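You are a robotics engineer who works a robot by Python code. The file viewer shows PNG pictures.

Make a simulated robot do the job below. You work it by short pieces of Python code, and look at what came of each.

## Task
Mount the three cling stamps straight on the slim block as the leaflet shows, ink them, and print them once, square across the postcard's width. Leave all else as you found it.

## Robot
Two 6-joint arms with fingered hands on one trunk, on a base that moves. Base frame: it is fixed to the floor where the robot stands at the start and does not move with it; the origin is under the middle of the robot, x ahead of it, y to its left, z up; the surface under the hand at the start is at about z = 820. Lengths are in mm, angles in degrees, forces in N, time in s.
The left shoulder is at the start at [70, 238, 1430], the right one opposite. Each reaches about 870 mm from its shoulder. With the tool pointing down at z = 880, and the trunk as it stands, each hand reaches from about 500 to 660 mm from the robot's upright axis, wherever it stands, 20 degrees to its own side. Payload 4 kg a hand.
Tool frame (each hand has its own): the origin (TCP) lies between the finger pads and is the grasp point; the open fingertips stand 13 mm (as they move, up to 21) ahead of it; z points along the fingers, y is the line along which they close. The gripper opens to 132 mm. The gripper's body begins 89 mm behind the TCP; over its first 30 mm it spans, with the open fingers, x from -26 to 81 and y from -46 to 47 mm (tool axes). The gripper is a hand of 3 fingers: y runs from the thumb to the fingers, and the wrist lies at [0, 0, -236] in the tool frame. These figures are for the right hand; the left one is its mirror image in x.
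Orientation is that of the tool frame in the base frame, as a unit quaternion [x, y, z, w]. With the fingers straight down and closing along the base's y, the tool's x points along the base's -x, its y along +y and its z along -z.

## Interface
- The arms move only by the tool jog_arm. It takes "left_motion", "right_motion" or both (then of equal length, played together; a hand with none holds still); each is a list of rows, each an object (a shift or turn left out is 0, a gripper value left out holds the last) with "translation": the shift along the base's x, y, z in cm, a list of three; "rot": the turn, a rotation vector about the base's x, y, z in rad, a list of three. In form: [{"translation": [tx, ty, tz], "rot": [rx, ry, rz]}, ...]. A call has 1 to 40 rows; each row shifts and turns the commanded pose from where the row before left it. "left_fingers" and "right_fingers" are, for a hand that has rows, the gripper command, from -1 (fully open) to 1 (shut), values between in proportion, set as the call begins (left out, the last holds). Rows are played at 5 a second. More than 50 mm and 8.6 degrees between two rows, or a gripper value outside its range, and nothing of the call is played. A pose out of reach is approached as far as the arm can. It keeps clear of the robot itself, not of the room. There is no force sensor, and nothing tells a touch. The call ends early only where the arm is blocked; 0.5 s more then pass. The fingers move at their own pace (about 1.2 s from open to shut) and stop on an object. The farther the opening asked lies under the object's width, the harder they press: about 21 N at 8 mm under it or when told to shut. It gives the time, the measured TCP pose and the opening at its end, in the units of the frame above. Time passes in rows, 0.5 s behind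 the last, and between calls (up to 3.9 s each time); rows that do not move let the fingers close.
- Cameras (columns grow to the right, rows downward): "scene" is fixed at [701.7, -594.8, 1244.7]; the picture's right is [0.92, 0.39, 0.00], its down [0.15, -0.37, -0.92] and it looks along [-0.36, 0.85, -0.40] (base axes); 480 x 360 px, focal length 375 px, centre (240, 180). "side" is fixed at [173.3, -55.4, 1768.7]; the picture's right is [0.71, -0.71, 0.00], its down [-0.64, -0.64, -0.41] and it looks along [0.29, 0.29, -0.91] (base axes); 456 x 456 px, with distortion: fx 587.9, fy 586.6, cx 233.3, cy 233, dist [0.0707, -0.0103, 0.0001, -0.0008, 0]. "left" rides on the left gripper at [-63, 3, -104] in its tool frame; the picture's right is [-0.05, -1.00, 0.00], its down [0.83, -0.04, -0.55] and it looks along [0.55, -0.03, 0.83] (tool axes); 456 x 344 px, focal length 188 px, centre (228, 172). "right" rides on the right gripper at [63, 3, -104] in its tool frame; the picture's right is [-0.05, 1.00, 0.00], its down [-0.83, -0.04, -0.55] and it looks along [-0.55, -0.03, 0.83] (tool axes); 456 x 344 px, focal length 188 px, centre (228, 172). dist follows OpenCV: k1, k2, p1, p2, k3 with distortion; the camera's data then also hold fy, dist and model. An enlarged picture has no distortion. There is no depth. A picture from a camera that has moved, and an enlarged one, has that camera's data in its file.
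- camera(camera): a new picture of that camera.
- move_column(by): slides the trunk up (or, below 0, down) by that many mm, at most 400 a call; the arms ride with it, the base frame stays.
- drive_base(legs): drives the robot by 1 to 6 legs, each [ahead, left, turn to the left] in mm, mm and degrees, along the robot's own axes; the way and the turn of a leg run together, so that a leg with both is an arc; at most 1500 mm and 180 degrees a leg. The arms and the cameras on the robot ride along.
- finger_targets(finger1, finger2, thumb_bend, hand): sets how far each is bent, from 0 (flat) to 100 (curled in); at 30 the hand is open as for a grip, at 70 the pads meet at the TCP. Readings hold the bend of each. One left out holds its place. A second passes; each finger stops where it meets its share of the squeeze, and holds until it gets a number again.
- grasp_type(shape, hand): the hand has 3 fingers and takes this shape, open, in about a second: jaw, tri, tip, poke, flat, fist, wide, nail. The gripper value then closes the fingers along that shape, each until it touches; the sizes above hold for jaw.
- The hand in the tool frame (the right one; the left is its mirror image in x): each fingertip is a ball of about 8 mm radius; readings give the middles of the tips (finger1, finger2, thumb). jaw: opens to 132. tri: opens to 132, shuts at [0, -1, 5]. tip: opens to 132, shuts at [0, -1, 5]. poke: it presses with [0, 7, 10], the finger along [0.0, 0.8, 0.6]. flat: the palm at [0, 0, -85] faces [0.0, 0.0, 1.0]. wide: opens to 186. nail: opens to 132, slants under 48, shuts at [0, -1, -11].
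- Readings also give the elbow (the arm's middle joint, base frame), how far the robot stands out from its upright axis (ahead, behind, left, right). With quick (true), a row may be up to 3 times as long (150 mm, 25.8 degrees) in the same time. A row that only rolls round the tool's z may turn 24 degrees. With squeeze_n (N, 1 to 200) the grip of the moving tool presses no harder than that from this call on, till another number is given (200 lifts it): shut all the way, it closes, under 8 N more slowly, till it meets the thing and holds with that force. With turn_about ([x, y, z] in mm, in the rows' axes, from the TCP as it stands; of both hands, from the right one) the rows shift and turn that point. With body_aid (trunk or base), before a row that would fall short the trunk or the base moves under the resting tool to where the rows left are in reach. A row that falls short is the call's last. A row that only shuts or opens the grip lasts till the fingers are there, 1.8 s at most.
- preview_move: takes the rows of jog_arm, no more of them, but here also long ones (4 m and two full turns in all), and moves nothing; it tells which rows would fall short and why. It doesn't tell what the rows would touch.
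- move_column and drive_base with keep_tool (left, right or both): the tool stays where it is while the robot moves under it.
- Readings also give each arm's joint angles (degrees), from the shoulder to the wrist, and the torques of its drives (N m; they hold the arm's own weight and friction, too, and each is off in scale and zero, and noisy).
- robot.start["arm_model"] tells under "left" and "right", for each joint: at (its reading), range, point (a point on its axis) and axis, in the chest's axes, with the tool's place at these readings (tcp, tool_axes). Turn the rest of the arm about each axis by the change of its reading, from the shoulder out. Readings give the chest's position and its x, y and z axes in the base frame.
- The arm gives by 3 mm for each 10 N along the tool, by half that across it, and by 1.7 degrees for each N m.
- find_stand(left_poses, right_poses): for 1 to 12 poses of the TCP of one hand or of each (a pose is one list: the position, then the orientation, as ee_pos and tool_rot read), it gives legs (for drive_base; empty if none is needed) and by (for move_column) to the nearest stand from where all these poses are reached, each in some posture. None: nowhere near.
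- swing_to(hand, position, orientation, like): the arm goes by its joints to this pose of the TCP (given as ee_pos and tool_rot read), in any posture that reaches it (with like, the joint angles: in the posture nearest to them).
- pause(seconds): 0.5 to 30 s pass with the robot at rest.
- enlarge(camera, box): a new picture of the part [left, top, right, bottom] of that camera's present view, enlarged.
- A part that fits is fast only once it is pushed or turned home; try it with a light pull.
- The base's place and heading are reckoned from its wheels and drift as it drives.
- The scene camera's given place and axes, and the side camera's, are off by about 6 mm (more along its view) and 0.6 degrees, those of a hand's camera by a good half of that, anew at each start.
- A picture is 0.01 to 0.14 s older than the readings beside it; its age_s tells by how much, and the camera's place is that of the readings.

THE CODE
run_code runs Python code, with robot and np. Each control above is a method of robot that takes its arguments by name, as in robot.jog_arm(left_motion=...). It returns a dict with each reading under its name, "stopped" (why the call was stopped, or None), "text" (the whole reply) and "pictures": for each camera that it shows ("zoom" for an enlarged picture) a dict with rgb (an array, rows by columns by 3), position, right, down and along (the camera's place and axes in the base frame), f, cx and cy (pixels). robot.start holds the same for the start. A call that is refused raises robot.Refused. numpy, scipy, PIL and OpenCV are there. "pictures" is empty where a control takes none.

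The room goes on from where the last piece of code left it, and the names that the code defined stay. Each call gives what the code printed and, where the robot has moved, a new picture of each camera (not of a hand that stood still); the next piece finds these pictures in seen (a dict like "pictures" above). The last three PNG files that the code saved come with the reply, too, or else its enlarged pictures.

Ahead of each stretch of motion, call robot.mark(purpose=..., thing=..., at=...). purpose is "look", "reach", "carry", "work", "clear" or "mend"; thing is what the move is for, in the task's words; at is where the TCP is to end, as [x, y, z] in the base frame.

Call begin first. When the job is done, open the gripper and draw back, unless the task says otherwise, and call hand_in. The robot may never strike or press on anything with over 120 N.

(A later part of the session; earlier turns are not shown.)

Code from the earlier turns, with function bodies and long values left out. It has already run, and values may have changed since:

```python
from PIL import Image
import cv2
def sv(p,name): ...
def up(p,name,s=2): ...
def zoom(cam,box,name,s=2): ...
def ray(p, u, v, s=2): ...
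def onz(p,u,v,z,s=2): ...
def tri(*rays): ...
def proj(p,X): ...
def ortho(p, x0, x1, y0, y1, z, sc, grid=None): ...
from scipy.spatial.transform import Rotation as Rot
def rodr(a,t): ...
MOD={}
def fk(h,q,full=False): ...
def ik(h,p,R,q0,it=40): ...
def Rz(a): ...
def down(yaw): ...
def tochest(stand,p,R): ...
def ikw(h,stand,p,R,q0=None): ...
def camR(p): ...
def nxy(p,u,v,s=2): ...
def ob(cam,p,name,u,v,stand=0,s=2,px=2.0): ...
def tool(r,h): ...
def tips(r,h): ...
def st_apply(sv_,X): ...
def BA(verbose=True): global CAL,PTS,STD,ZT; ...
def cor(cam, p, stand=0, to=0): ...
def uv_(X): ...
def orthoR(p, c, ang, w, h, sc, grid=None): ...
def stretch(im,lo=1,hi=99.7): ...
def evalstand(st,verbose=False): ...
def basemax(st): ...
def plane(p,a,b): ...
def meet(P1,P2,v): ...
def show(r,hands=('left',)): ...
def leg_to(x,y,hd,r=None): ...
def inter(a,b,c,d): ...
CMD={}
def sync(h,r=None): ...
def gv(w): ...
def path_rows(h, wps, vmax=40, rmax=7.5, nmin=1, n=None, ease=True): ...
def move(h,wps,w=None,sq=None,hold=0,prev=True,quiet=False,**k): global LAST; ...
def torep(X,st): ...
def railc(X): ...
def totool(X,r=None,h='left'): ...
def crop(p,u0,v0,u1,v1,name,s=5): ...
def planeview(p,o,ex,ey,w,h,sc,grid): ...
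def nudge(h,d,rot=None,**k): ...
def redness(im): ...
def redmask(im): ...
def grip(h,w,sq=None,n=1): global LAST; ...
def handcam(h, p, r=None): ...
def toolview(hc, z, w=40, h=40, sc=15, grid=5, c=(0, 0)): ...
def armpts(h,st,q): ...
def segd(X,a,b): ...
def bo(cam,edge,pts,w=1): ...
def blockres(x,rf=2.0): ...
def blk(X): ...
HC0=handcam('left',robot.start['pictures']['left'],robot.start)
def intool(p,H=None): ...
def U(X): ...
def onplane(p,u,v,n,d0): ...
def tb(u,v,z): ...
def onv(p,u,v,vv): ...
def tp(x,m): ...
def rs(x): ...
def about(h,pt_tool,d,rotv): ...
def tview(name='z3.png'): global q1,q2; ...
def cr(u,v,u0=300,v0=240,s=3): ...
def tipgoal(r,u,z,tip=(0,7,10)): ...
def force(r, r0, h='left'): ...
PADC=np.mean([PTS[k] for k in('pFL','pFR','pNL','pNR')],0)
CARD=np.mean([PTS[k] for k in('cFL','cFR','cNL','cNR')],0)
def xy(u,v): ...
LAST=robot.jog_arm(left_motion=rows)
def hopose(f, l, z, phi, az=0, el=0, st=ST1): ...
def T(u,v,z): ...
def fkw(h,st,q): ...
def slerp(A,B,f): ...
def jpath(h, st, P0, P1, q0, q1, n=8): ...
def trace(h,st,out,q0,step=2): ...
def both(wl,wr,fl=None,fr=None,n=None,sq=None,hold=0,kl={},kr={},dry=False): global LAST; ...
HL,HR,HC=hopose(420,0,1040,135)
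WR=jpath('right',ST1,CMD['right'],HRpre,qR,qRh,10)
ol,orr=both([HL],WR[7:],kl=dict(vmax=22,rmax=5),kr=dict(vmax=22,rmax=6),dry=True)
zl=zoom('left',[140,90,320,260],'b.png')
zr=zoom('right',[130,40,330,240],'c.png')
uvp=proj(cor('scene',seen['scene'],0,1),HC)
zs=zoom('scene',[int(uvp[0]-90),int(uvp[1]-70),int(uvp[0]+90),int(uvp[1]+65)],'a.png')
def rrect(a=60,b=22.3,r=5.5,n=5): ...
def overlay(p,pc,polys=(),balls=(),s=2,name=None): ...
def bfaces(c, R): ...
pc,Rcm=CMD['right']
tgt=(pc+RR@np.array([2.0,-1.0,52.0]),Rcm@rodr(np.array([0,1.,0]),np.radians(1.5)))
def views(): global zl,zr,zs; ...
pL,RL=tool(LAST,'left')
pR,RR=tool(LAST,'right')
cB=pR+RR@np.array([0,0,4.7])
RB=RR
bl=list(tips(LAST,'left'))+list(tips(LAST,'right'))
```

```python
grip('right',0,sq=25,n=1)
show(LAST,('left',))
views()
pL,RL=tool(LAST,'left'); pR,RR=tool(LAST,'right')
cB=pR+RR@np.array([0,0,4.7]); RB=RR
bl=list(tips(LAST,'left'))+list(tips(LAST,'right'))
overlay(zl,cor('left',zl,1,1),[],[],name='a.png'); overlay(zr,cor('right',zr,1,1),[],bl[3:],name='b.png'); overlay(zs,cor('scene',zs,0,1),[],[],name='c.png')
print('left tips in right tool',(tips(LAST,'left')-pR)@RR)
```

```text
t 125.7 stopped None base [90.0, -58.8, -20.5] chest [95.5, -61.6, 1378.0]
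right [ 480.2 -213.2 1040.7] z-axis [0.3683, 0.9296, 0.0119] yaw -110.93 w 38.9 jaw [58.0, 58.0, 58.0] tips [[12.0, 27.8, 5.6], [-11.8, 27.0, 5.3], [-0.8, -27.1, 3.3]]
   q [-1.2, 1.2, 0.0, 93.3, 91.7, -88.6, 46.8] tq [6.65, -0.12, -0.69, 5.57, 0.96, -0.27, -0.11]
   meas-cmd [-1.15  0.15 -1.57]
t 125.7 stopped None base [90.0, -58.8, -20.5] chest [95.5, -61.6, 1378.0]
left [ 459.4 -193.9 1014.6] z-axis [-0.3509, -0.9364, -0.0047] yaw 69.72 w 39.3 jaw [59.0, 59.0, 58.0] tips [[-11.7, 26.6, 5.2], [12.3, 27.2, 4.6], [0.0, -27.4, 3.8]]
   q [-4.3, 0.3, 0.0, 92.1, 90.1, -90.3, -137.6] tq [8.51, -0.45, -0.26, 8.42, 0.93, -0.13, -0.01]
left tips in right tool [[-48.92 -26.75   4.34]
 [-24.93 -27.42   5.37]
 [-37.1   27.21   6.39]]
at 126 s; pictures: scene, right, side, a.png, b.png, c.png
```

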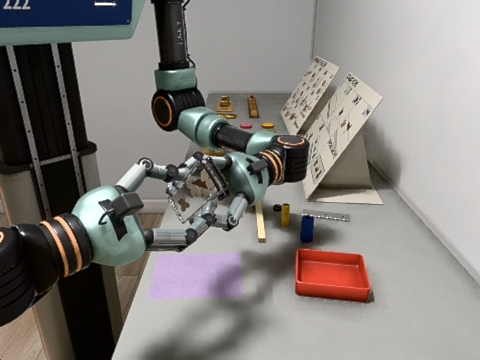

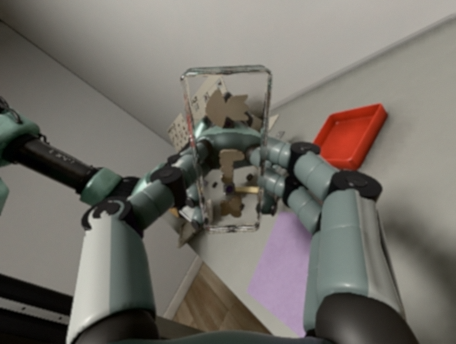

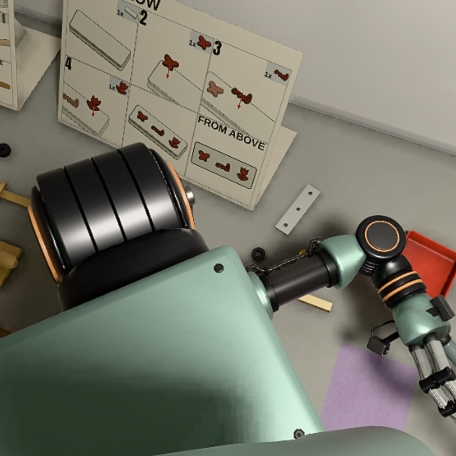

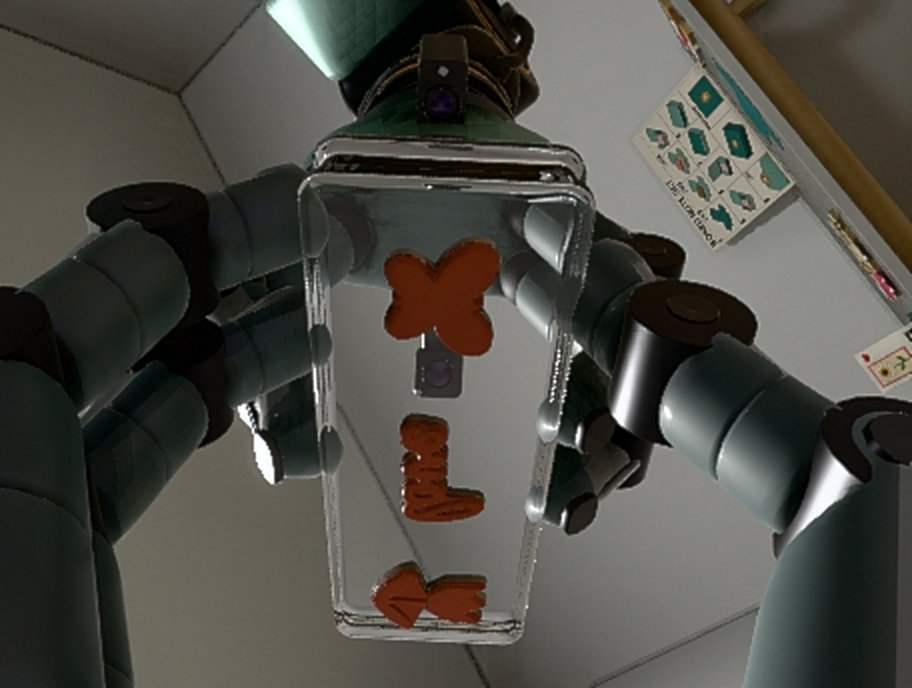

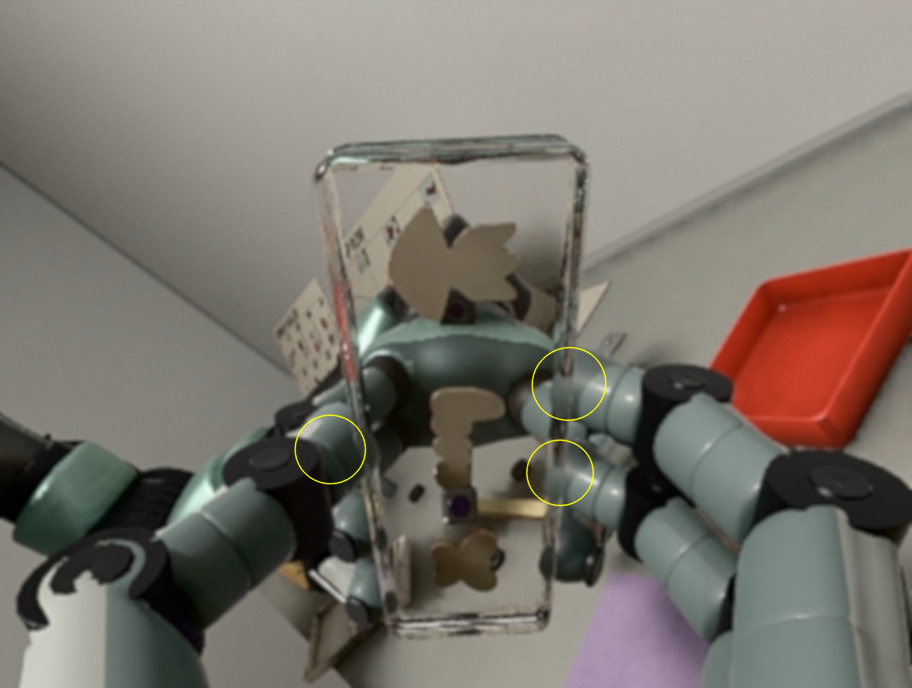

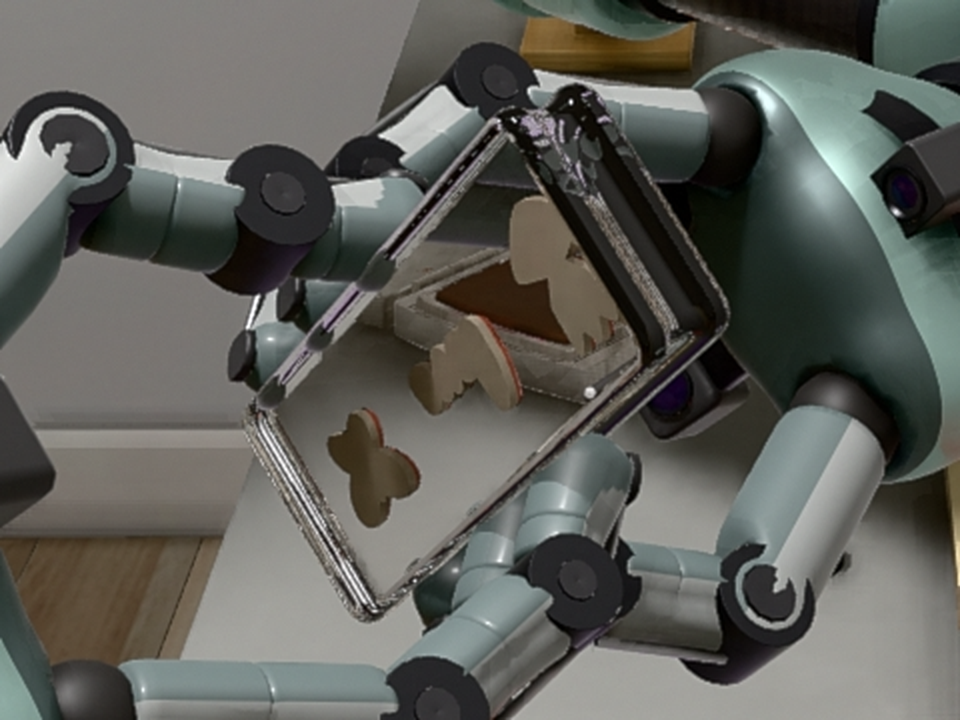

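```python
HO_L=(CMD['left'][0].copy(),CMD['left'][1].copy()); HO_R=(CMD['right'][0].copy(),CMD['right'][1].copy()); HO_meas=(tool(LAST,'left'),tool(LAST,'right'))
back=HO_L[0]-70*HO_L[1][:,2]
robot.mark(purpose='clear',thing='slim block (now in the right hand)',at=back.tolist())
rows,out=path_rows('left',[(back,HO_L[1])],vmax=16)
LAST=robot.jog_arm(left_motion=[{'translation':[0,0,0]}]*3+rows,left_fingers=gv(66)); CMD['left']=out[-1]; show(LAST,('left','right'))
zl=zoom('left',[160,60,300,220],'a.png'); zr=zoom('right',[118,20,338,250],'b.png'); zs=zoom('scene',[150,146,250,226],'c.png')
```

```text
t 129.0 stopped None base [90.0, -58.8, -20.5] chest [94.6, -61.9, 1377.8]
left [ 484.  -126.2 1013.7] z-axis [-0.3519, -0.936, -0.0022] yaw 69.52 w 65.2 jaw [50.0, 50.0, 50.0] tips [[-12.1, 41.4, 5.0], [12.3, 41.0, 5.2], [-0.1, -42.5, 4.0]]
   q [-4.3, 12.1, 0.0, 90.8, 102.0, -90.2, -139.0] tq [7.39, 2.27, -0.28, 8.38, 0.9, 0.02, 0.06]
right [ 479.9 -213.7 1040.4] z-axis [0.367, 0.9301, 0.0116] yaw -110.87 w 38.5 jaw [58.0, 58.0, 59.0] tips [[12.0, 27.8, 5.6], [-11.8, 27.0, 5.3], [0.5, -26.0, 3.5]]
   q [-1.2, 1.3, 0.0, 93.1, 91.9, -88.7, 46.7] tq [7.17, -0.54, -0.75, 6.03, 1.12, -0.12, -0.05]
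at 129 s; pictures: scene, left, side, a.png, b.png, c.png
```

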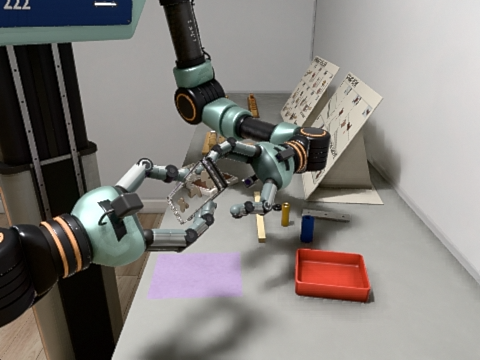

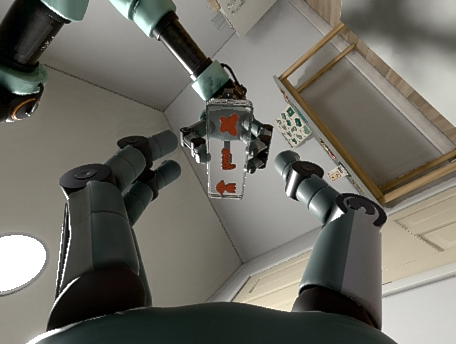

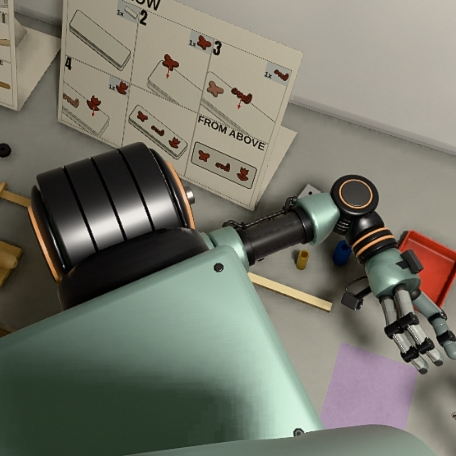

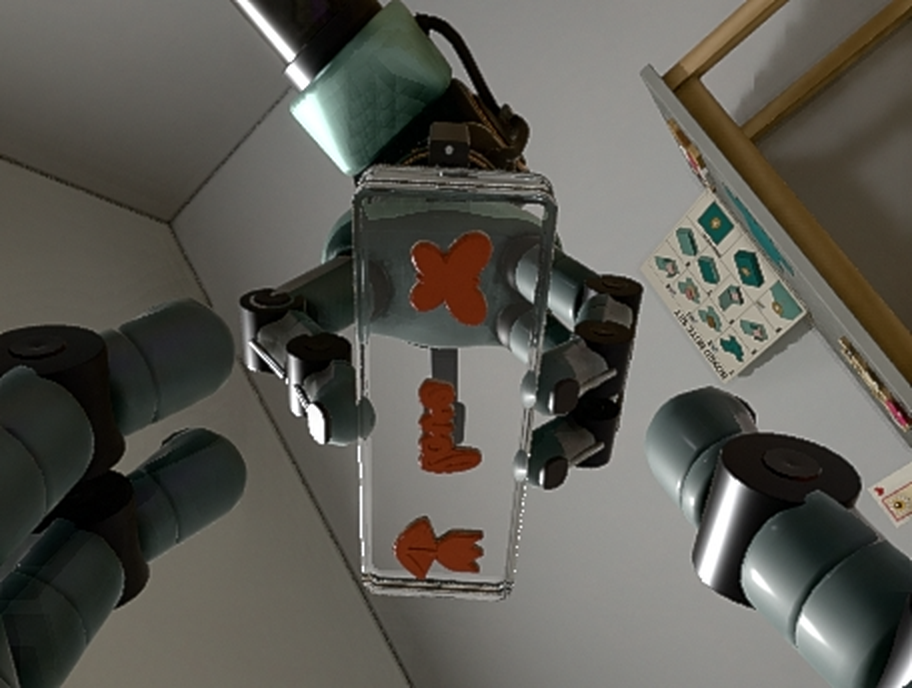

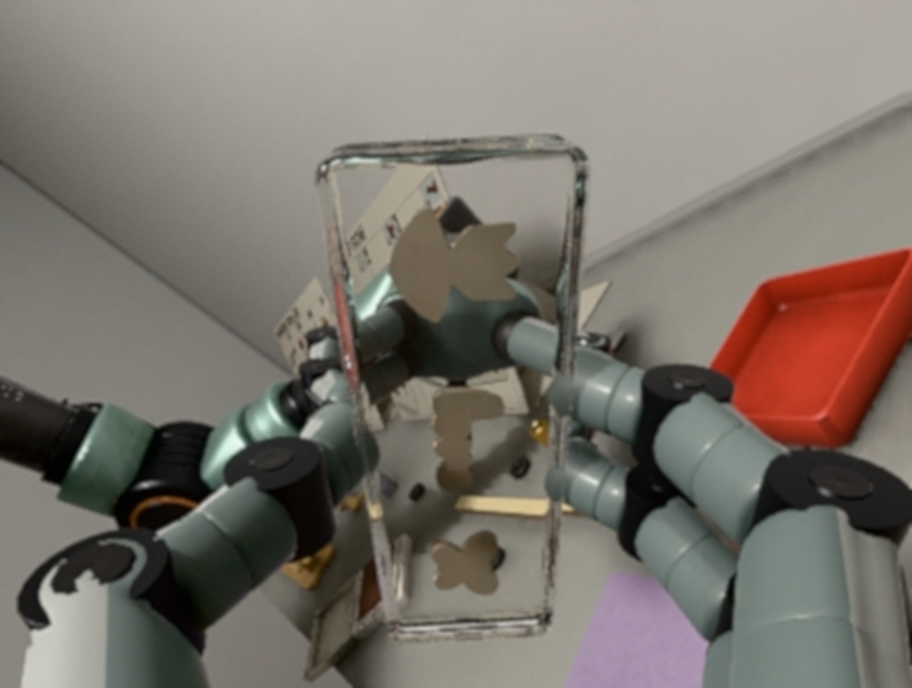

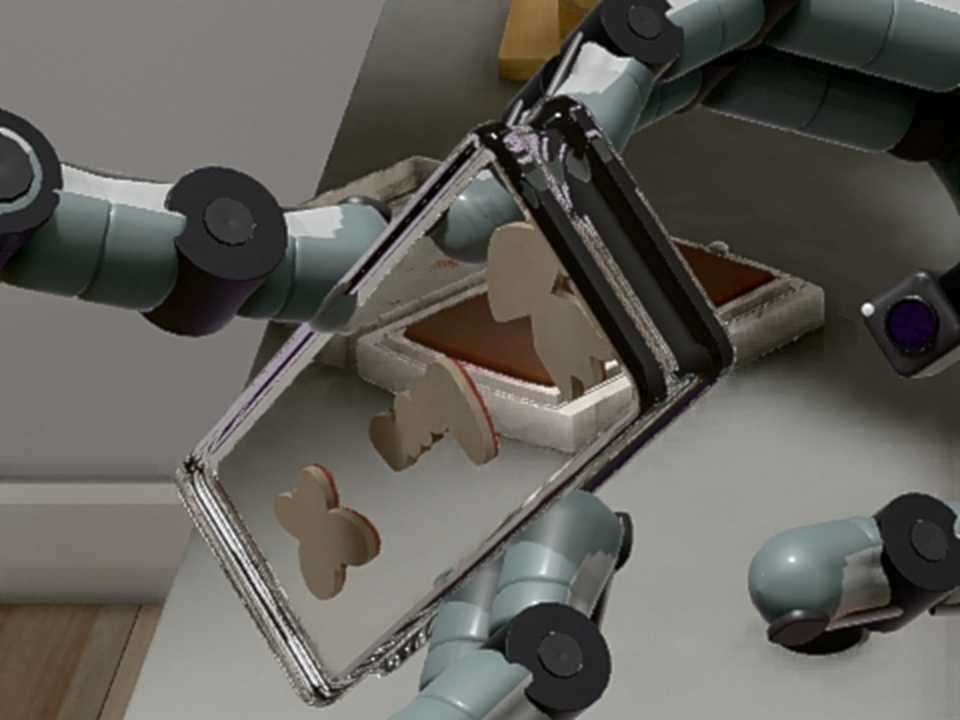

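```python
from scipy.optimize import least_squares
from scipy.spatial import ConvexHull
pR,RR=tool(LAST,'right')
def hull_d(pc,c,R,pts,a=60,b=22.3,t=8,s=2):
    rr=rrect(a,b); P=np.vstack([c+np.c_[rr,np.full(len(rr),k)]@R.T for k in(t-0.5,-t+0.5)])
    uv=(proj(pc,P)+0.5)*s-0.5; eq=ConvexHull(uv).equations
    return (np.array(pts,float)@eq[:,:2].T+eq[:,2]).max(1)
cams=[cor('scene',zs,0,1),cor('left',zl,1,1),cor('right',zr,1,1)]
picks=[[(205,440),(465,143),(603,130),(730,340),(700,396),(350,686),(181,490),(300,694)],
       [(354,215),(362,575),(557,210),(516,582),(385,167),(530,172),(385,597),(495,600)],
       [(317,190),(384,615),(588,175),(553,612),(345,145),(550,134),(405,640),(535,635)]]
def resid(x):
    c=pR+RR@x[:3]; R=RR@Rot.from_rotvec(np.radians(x[3:6])).as_matrix(); r=[]
    for k,(pc,pk) in enumerate(zip(cams,picks)):
        cc=c+(x[9+3*k:12+3*k] if k<2 else 0)
        r+=list(hull_d(pc,cc,R,pk,*x[6:9])/2)
    return np.r_[r,x[9:15]/1.5,(x[6:9]-[60,22.3,8])/0.5]
s=least_squares(resid,np.r_[0,0,4.7,0,0,0,60,22.3,8,np.zeros(6)]); print(np.round(s.x,2),np.round(s.fun,1)); print(np.round(np.sqrt(np.diag(np.linalg.inv(s.jac.T@s.jac))),2))
x=s.x; c=pR+RR@x[:3]; R=RR@Rot.from_rotvec(np.radians(x[3:6])).as_matrix()
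bl=list(tips(LAST,'right'))
overlay(zs,cams[0],bfaces(c+x[9:12],R),[b+x[9:12] for b in bl],name='a.png'); overlay(zl,cams[1],bfaces(c+x[12:15],R),[b+x[12:15] for b in bl],name='b.png'); overlay(zr,cams[2],bfaces(c,R),bl,name='c.png')
```

```text
[ 1.07  2.8   2.54  1.28  1.    0.81 60.33 21.93  7.52 -2.27  2.3   0.56  0.03  3.77  1.16] [-1.3 -1.  -0.7 -0.1 -0.6 -2.   0.2 -0.3  0.2  2.1  0.8  0.7 -0.2  0.5  0.8  0.1  0.2  1.1  0.4  1.7  0.   0.3 -0.   0.5 -1.5  1.5  0.4  0.   2.5  0.8  0.7
 -0.7 -1. ]
[0.4  0.19 0.53 0.55 0.42 0.14 0.33 0.15 0.39 0.77 1.07 0.68 0.43 1.14 0.55]
at 129 s; pictures: a.png, b.png, c.png
```

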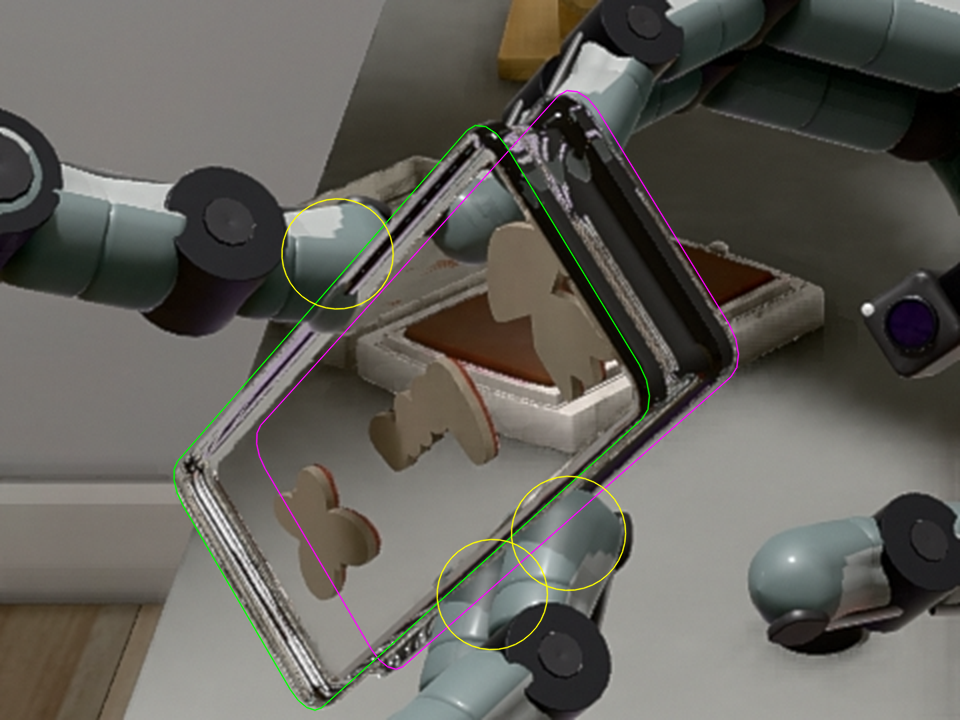

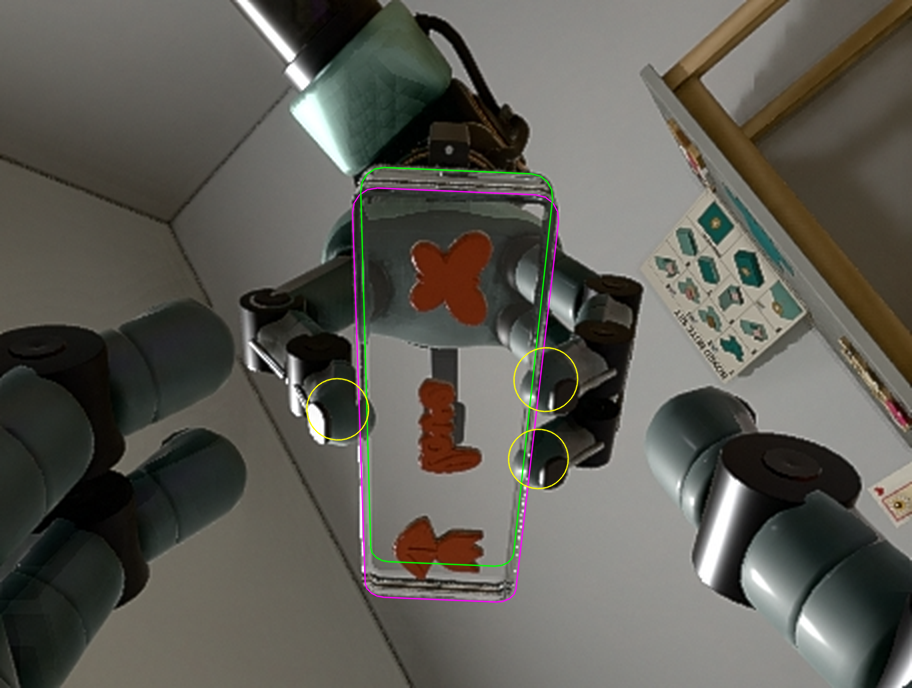

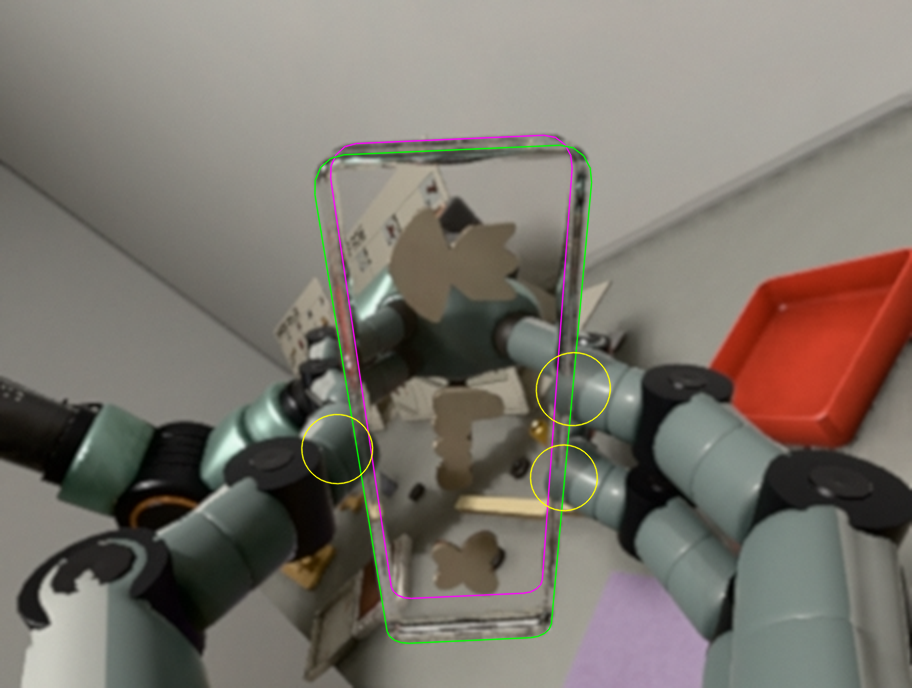

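```python
BIR=x.copy(); ZREF={'l':zl,'r':zr,'s':zs}
res=[]
for u in (-20,10,40):
  for v in (240,280,320,360,400):
    for hd in (15,23,31,39,47):
      for zc in (1379,1410,1440):
        st=(*xy(u,v),hd,zc); ms=[];qs=[]
        for p,R in ((PADC+[0,0,14],down(-105.6)),(PADC+[0,0,60],down(-105.6)),(CARD+[0,0,14],down(-64.8)),(CARD+[0,0,60],down(-64.8))):
            q0=np.array(MOD['right']['at']).copy(); q0[6]=0
            q,e,m=ikw('right',st,p,R,q0); ms.append(m if e<1 else -99); qs.append(q)
            if ms[-1]<0: break
        if len(ms)==4 and min(ms)>0: res.append((min(ms),u,v,hd,zc,basemax(st),qs[0],qs[2]))
res.sort(key=lambda r:-r[0])
for r in res[:30]: print(np.round(r[:6],0),np.round(r[6]),np.round(r[7]))
print(len(res))
pd=robot.camera(camera='side')['pictures']['side']; up(pd,'a.png'); pr=robot.camera(camera='right')['pictures']['right']; up(pr,'b.png')
```

```text
[  29.  -20.  400.   39. 1440.  257.] [-26.  30.   0. 107.  27. -79.  63.] [-13.  56.   0.  32.  83. -55. -46.]
[  24.   40.  400.   31. 1440.  298.] [-27.  19.   0. 111.  17. -83.  53.] [-19.  56.   0.  48.  77. -54. -38.]
[  24.   10.  400.   31. 1440.  268.] [-22.  18.   0. 107.  17. -85.  52.] [ -9.  54.   0.  42.  71. -58. -40.]
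[  22.  -20.  400.   31. 1440.  238.] [-16.  18.   0. 103.  17. -86.  51.] [  3.  51.   0.  32.  64. -60. -44.]
[  22.  -20.  360.   39. 1440.  257.] [-23.  21.   0. 108.  19. -84.  61.] [-26.  58.   0.  51.  83. -50. -30.]
[  22.   40.  360.   31. 1440.  298.] [-26.   9.   0. 112.   8. -86.  50.] [-27.  58.   0.  62.  75. -51. -25.]
[  21.   10.  400.   39. 1440.  287.] [-32.  30.   0. 111.  26. -77.  65.] [-25.  58.   0.  41.  90. -50. -43.]
[  20.   10.  360.   31. 1440.  268.] [-21.   9.   0. 108.   9. -87.  49.] [-18.  55.   0.  57.  70. -56. -27.]
[  20.   10.  400.   31. 1410.  268.] [-23.  21.   0. 113.  19. -89.  55.] [-18.  60.   0.  52.  77. -58. -33.]
[  19.   40.  400.   23. 1440.  275.] [-19.   8.   0. 107.   8. -88.  41.] [ -1.  50.   0.  47.  59. -62. -38.]
[  19.  -20.  360.   31. 1440.  238.] [-15.   9.   0. 104.   9. -88.  49.] [ -9.  52.   0.  51.  65. -60. -30.]
[  18.   10.  320.   31. 1440.  268.] [-19.   0.   0. 108.   0. -88.  47.] [-24.  56.   0.  68.  67. -55. -17.]
[  18.   40.  360.   23. 1440.  275.] [-19.  -1.   0. 108.  -1. -88.  38.] [-10.  50.   0.  60.  58. -63. -28.]
[  18.   10.  400.   23. 1440.  245.] [-14.   7.   0. 103.   7. -89.  40.] [  8.  47.   0.  39.  53. -64. -41.]
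[  18.  -20.  400.   39. 1410.  257.] [-28.  34.   0. 113.  30. -82.  67.] [-26.  62.   0.  45.  91. -53. -38.]
[  18.  -20.  400.   31. 1410.  238.] [-17.  20.   0. 109.  19. -91.  53.] [ -7.  56.   0.  45.  69. -62. -36.]
[  17.  -20.  320.   31. 1440.  238.] [-14.   1.   0. 103.   1. -89.  47.] [-15.  52.   0.  63.  62. -60. -19.]
[  17.  -20.  400.   23. 1440.  215.] [ -9.   7.   0.  98.   7. -90.  40.] [ 21.  44.   0.  26.  46. -63. -46.]
[  17.   10.  360.   23. 1440.  245.] [-14.  -1.   0. 103.  -1. -89.  38.] [ -1.  47.   0.  54.  53. -65. -30.]
[  17.   40.  400.   15. 1440.  297.] [-13.  -2.   0. 103.  -2. -90.  30.] [ 15.  41.   0.  41.  43. -68. -42.]
[  17.   10.  400.   15. 1440.  267.] [ -8.  -3.   0.  98.  -3. -90.  30.] [ 25.  38.   0.  30.  37. -66. -46.]
[  17.  -20.  360.   23. 1440.  215.] [ -9.  -1.   0.  99.  -1. -90.  38.] [  7.  44.   0.  47.  48. -67. -33.]
[  16.  -20.  400.   47. 1440.  271.] [-38.  42.   0. 109.  35. -67.  76.] [-24.  56.   0.  25. 101. -51. -54.]
[  15.   10.  360.   31. 1410.  268.] [-21.  11.   0. 114.  10. -92.  51.] [-26.  62.   0.  65.  76. -55. -22.]
[  15.  -20.  280.   31. 1440.  238.] [-13.  -7.   0. 102.  -7. -89.  45.] [-19.  51.   0.  72.  58. -60. -11.]
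[  14.   40.  400.   23. 1410.  275.] [-20.   9.   0. 113.   9. -93.  42.] [ -8.  54.   0.  56.  64. -64. -33.]
[  14.  -20.  360.   31. 1410.  238.] [-16.  11.   0. 109.  10. -94.  50.] [-16.  58.   0.  59.  70. -60. -24.]
[  13.  -20.  320.   23. 1440.  215.] [ -9.  -8.   0.  98.  -8. -89.  37.] [  1.  43.   0.  59.  47. -69. -24.]
[  13.   40.  360.   23. 1410.  275.] [-20.  -1.   0. 113.  -1. -94.  38.] [-15.  55.   0.  68.  63. -63. -23.]
[  13.   10.  280.   31. 1440.  268.] [-18.  -8.   0. 106.  -8. -88.  44.] [-27.  55.   0.  76.  62. -56.  -8.]
85
at 129 s; pictures: a.png, b.png
```

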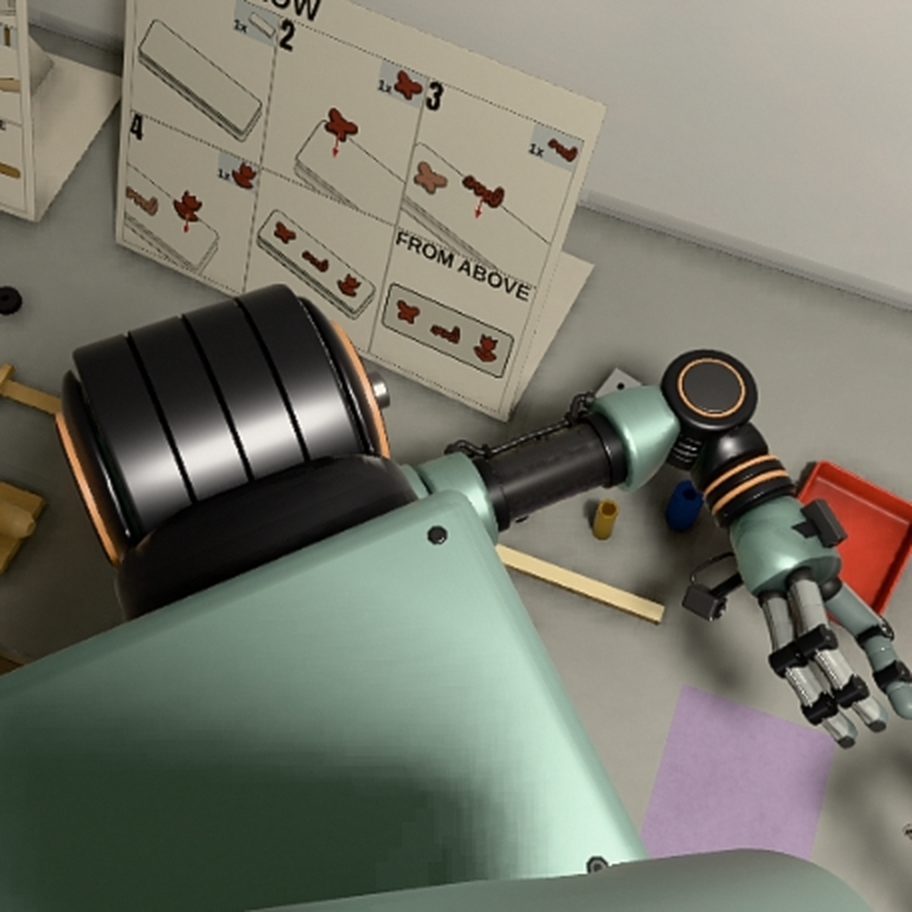

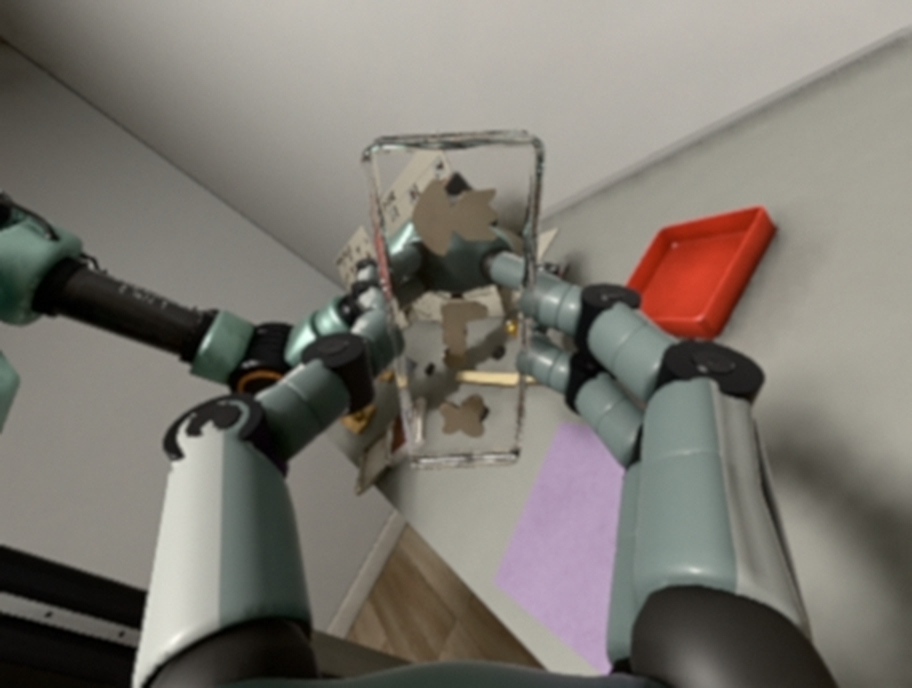

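```python
res=[]
for u in (-60,-40,-20,0,20):
  for v in (320,350,380,410,440):
    for hd in (23,27,31,35,39,43):
        st=(*xy(u,v),hd,1379); ms=[];qs=[]
        for p,R in ((PADC+[0,0,14],down(-105.6)),(PADC+[0,0,55],down(-105.6)),((PADC+CARD)/2+[0,0,80],down(-85)),(CARD+[0,0,14],down(-64.8)),(CARD+[0,0,60],down(-64.8))):
            q0=np.array(MOD['right']['at']).copy(); q0[6]=0
            q,e,m=ikw('right',st,p,R,q0); ms.append(m if e<1 else -99); qs.append(q)
            if ms[-1]<0: break
        if len(ms)==5 and min(ms)>0: res.append((min(ms),u,v,hd,basemax(st),qs[1],qs[2],qs[3]))
res.sort(key=lambda r:-r[0])
for r in res[:25]: print(np.round(r[:5],0),np.round(r[5]),np.round(r[6]),np.round(r[7]))
print(LAST['stands out'])
```

```text
[ 15. -20. 440.  27. 227.] [ -14.   30.    0.  117.   29. -100.   56.] [-38.  85.   0. 100.  77. -54.  34.] [ 10.  55.   0.  34.  60. -68. -45.]
[ 14. -40. 440.  27. 207.] [ -10.   27.    0.  113.   28. -101.   53.] [-23.  71.   0.  97.  68. -69.  29.] [ 21.  52.   0.  24.  52. -68. -49.]
[ 13. -60. 410.  31. 198.] [ -10.   27.    0.  114.   27. -102.   57.] [-32.  78.   0.  99.  73. -61.  37.] [  5.  56.   0.  39.  63. -68. -38.]
[ 13.  20. 440.  23. 255.] [ -16.   24.    0.  121.   24. -102.   51.] [-38.  84.   0. 104.  74. -55.  35.] [  4.  55.   0.  45.  61. -69. -41.]
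[ 11.   0. 440.  23. 235.] [ -12.   22.    0.  118.   22. -104.   49.] [-24.  70.   0. 101.  66. -70.  29.] [ 11.  53.   0.  39.  56. -70. -43.]
[ 11. -20. 410.  27. 227.] [ -12.   21.    0.  118.   21. -104.   53.] [-32.  77.   0. 104.  69. -63.  38.] [ -1.  57.   0.  49.  64. -68. -34.]
[ 10. -20. 440.  23. 215.] [  -8.   20.    0.  114.   21. -105.   47.] [-16.  62.   0.  98.  60. -78.  25.] [ 20.  50.   0.  31.  50. -70. -46.]
[ 10. -40. 410.  27. 207.] [  -8.   20.    0.  115.   20. -105.   51.] [-22.  67.   0. 101.  63. -73.  33.] [  6.  54.   0.  44.  59. -70. -37.]
[ 10. -60. 380.  31. 198.] [  -8.   19.    0.  114.   19. -105.   55.] [-27.  72.   0. 103.  66. -68.  40.] [ -4.  58.   0.  52.  66. -67. -29.]
[ 10. -40. 440.  23. 195.] [  -5.   19.    0.  111.   19. -105.   45.] [ -9.  56.   0.  95.  56. -83.  22.] [ 34.  47.   0.  16.  42. -67. -52.]
[ 10. -60. 410.  27. 187.] [  -5.   18.    0.  111.   19. -105.   49.] [-14.  60.   0.  98.  59. -80.  29.] [ 15.  51.   0.  37.  53. -71. -40.]
[  9.  20. 410.  23. 255.] [ -15.   15.    0.  122.   15. -106.   47.] [-32.  75.   0. 109.  66. -64.  38.] [ -5.  57.   0.  56.  64. -68. -32.]
[  9.  20. 320.  23. 255.] [ -15.  -14.    0.  122.  -14. -106.   31.] [-21.  50.   0. 119.  46. -88.  40.] [-19.  59.   0.  80.  62. -66. -11.]
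[  8.   0. 410.  23. 235.] [ -11.   14.    0.  119.   14. -107.   45.] [-23.  65.   0. 106.  61. -75.  33.] [  2.  54.   0.  52.  59. -70. -34.]
[  8.   0. 320.  23. 235.] [ -11.  -13.    0.  119.  -13. -107.   32.] [-16.  45.   0. 116.  43. -92.  36.] [-13.  55.   0.  77.  58. -70. -14.]
[  8. -20. 380.  27. 227.] [ -11.   12.    0.  119.   12. -107.   49.] [-27.  70.   0. 108.  62. -70.  40.] [ -8.  58.   0.  60.  66. -67. -26.]
[  8. -20. 410.  23. 215.] [  -8.   13.    0.  115.   13. -107.   44.] [-15.  58.   0. 102.  56. -82.  29.] [  9.  51.   0.  47.  54. -72. -36.]
[  8. -20. 320.  23. 215.] [  -8.  -12.    0.  115.  -12. -107.   33.] [-11.  41.   0. 112.  41. -96.  33.] [ -7.  52.   0.  73.  54. -73. -16.]
[  8. -40. 380.  27. 207.] [  -7.   12.    0.  115.   12. -107.   48.] [-19.  62.   0. 105.  58. -78.  35.] [ -1.  55.   0.  55.  61. -70. -28.]
[  8. -60. 410.  23. 175.] [  -1.   11.    0.  108.   11. -107.   42.] [ -3.  49.   0.  95.  48. -90.  22.] [ 24.  46.   0.  33.  44. -72. -42.]
[  8. -40. 410.  23. 195.] [  -4.   12.    0.  112.   12. -107.   43.] [ -9.  53.   0.  99.  52. -86.  25.] [ 16.  49.   0.  41.  49. -73. -39.]
[  8. -60. 320.  23. 175.] [  -1.  -10.    0.  108.  -11. -107.   35.] [  -2.   34.    0.  105.   35. -100.   27.] [  5.  46.   0.  65.  47. -78. -20.]
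[  8. -40. 320.  23. 195.] [  -4.  -11.    0.  112.  -11. -107.   34.] [ -7.  38.   0. 109.  38. -98.  29.] [ -1.  49.   0.  69.  51. -76. -18.]
[  8. -60. 380.  27. 187.] [  -4.   11.    0.  112.   11. -107.   47.] [-13.  56.   0. 101.  54. -84.  31.] [  6.  52.   0.  50.  56. -72. -31.]
[  8. -60. 350.  31. 198.] [  -7.   11.    0.  115.   11. -107.   51.] [-23.  65.   0. 107.  60. -75.  42.] [-10.  59.   0.  61.  67. -66. -21.]
[486.0, 268.0, 361.0, 295.0]
at 129 s; pictures: none, as the robot has not moved
```

```python
S2=(*xy(-10,420),27.0)
mid=(*xy(0,100),2.0)
l1=leg_to(*mid); l2=leg_to(*S2,r={'robot x, y, heading':list(mid)})
print(S2,l1,l2)
robot.mark(purpose='carry',thing='slim block with the stamps (to the ink pad)',at=(PADC+[0,0,14]).tolist())
def chestrel(r,P):
    x0,y0,h0=r['robot x, y, heading']; return Rz(-h0)@(P[0]-np.array([x0,y0,0])),Rz(-h0)@P[1]
def fromchest(r,P):
    x0,y0,h0=r['robot x, y, heading']; return Rz(h0)@P[0]+np.array([x0,y0,0]),Rz(h0)@P[1]
HOc={'left':chestrel(LAST,HO_L),'right':chestrel(LAST,HO_R)}; Cc={h:chestrel(LAST,CMD[h]) for h in('left','right')}
LAST=robot.drive_base(legs=[l1,l2]); show(LAST,('left','right'))
for h in('left','right'):
    CMD[h]=fromchest(LAST,Cc[h]); print(h,tool(LAST,h)[0]-CMD[h][0],np.degrees(Rot.from_matrix(tool(LAST,h)[1]@CMD[h][1].T).as_rotvec()))
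```

```text
(np.float64(-172.6439131145438), np.float64(383.0066308362008), 27.0) [-152.47293048937172, 129.06203611244308, 22.5] [-57.09110508978265, 317.61992482257193, 25.0]
t 132.9 stopped None base [-170.9, 383.5, 27.5] chest [-172.7, 385.2, 1378.5]
left [ 136.7  630.  1015.6] z-axis [0.4592, -0.8883, 0.0032] yaw 117.16 w 65.2 jaw [50.0, 50.0, 50.0] tips [[-12.1, 41.4, 5.0], [12.3, 41.0, 5.2], [-0.1, -42.5, 4.0]]
   q [-4.3, 12.1, 0.0, 90.7, 102.2, -90.2, -139.2] tq [7.84, 1.94, -0.35, 8.11, 0.8, -0.05, -0.02]
right [ 199.2  570.9 1040.2] z-axis [-0.4455, 0.8952, 0.0117] yaw -62.87 w 38.6 jaw [58.0, 59.0, 59.0] tips [[11.6, 27.3, 5.2], [-11.8, 27.0, 5.3], [0.5, -26.0, 3.5]]
   q [-1.2, 1.2, 0.0, 93.1, 92.0, -88.7, 46.9] tq [6.85, -0.73, -0.63, 5.83, 1.11, -0.1, -0.05]
left [-6.73 -1.68  2.19] [ 0.04 -0.47 -0.16]
right [-6.61 -0.02 -2.07] [-0.39 -0.1   0.02]
at 133 s; pictures: scene, right, left, side
```

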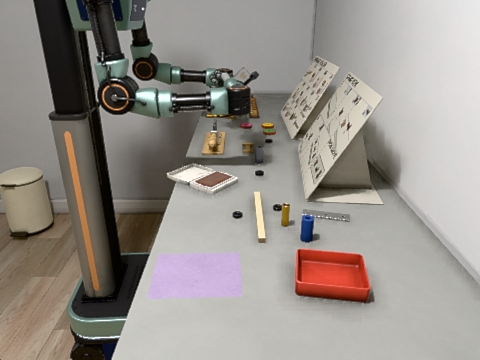

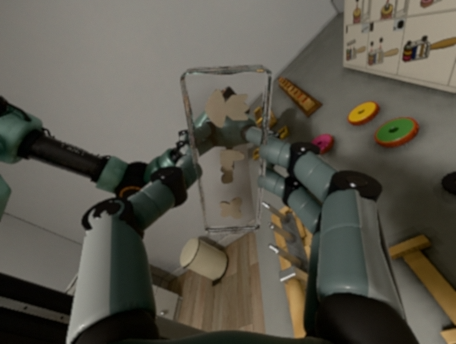

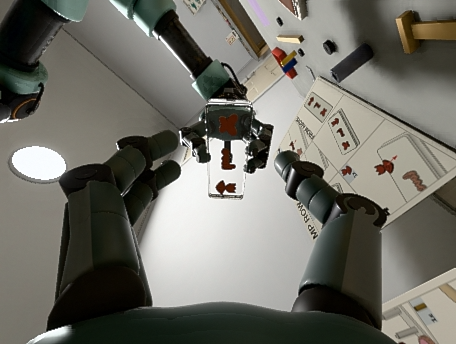

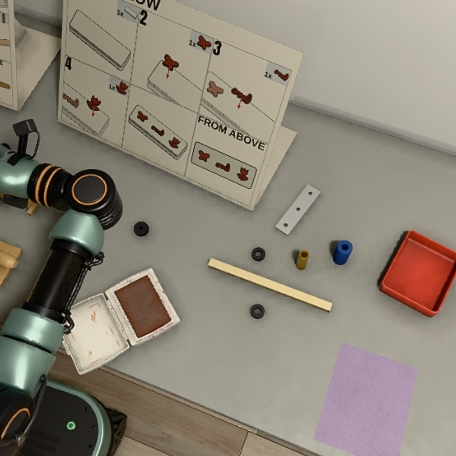

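```python
for h in('left','right'): sync(h)
zp=zoom('side',[55,255,190,385],'a.png'); zq=zoom('scene',[160,150,244,213],'b.png')
P4=np.array([PTS[k] for k in('pFL','pFR','pNR','pNL')])
overlay(zp,cor('side',zp,0,0),[(P4,(0,255,0))],name='a.png'); overlay(zq,cor('scene',zq,0,0),[(P4,(0,255,0))],name='b.png')
zc_=robot.enlarge(camera='side',box=[300,326,430,456])['pictures']['zoom']; C4=np.array([PTS[k] for k in('cFL','cFR','cNR','cNL')])
overlay(zc_,cor('side',zc_,0,0),[(C4,(0,255,0))],name='c.png')
CARD0={'side':zc_,'scene':robot.enlarge(camera='scene',box=[140,235,252,319])['pictures']['zoom']}; PAD0={'side':zp,'scene':zq}
print(LAST['text'])
```

```text
time_s: 132.9
left_ee_pos: [136.7, 630.0, 1015.6]
left_tool_rot: [0.697, -0.111, 0.42, 0.57]
left_width: 65.2
left_shape: jaw
left_bend: [50.0, 50.0, 50.0]
left_fingertips: [[-12.1, 41.4, 5.0], [12.3, 41.0, 5.2], [-0.1, -42.5, 4.0]]
left_joint angles: [-4.3, 12.1, 0.0, 90.7, 102.2, -90.2, -139.2]
left_joint torques: [7.84, 1.94, -0.35, 8.11, 0.8, -0.05, -0.02]
left_elbow: [-245.1, 686.7, 1065.3]
right_ee_pos: [199.2, 570.9, 1040.2]
right_tool_rot: [-0.571, -0.41, -0.114, 0.702]
right_width: 38.6
right_shape: jaw
right_bend: [58.0, 59.0, 59.0]
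right_fingertips: [[11.6, 27.3, 5.2], [-11.8, 27.0, 5.3], [0.5, -26.0, 3.5]]
right_joint angles: [-1.2, 1.2, 0.0, 93.1, 92.0, -88.7, 46.9]
right_joint torques: [6.85, -0.73, -0.63, 5.83, 1.11, -0.1, -0.05]
right_elbow: [23.2, 209.6, 1056.8]
trunk travel left (down, up): [-825.0, 115.0]
robot x, y, heading: [-170.9, 383.5, 27.5]
stands out: [485.0, 259.0, 361.0, 294.0]
chest position: [-172.7, 385.2, 1378.5]
chest axes: [[0.8858, 0.4641, -0.0014], [-0.4641, 0.8858, -0.0013], [0.0007, 0.0018, 1.0]]
at 133 s; pictures: a.png, b.png, c.png
```

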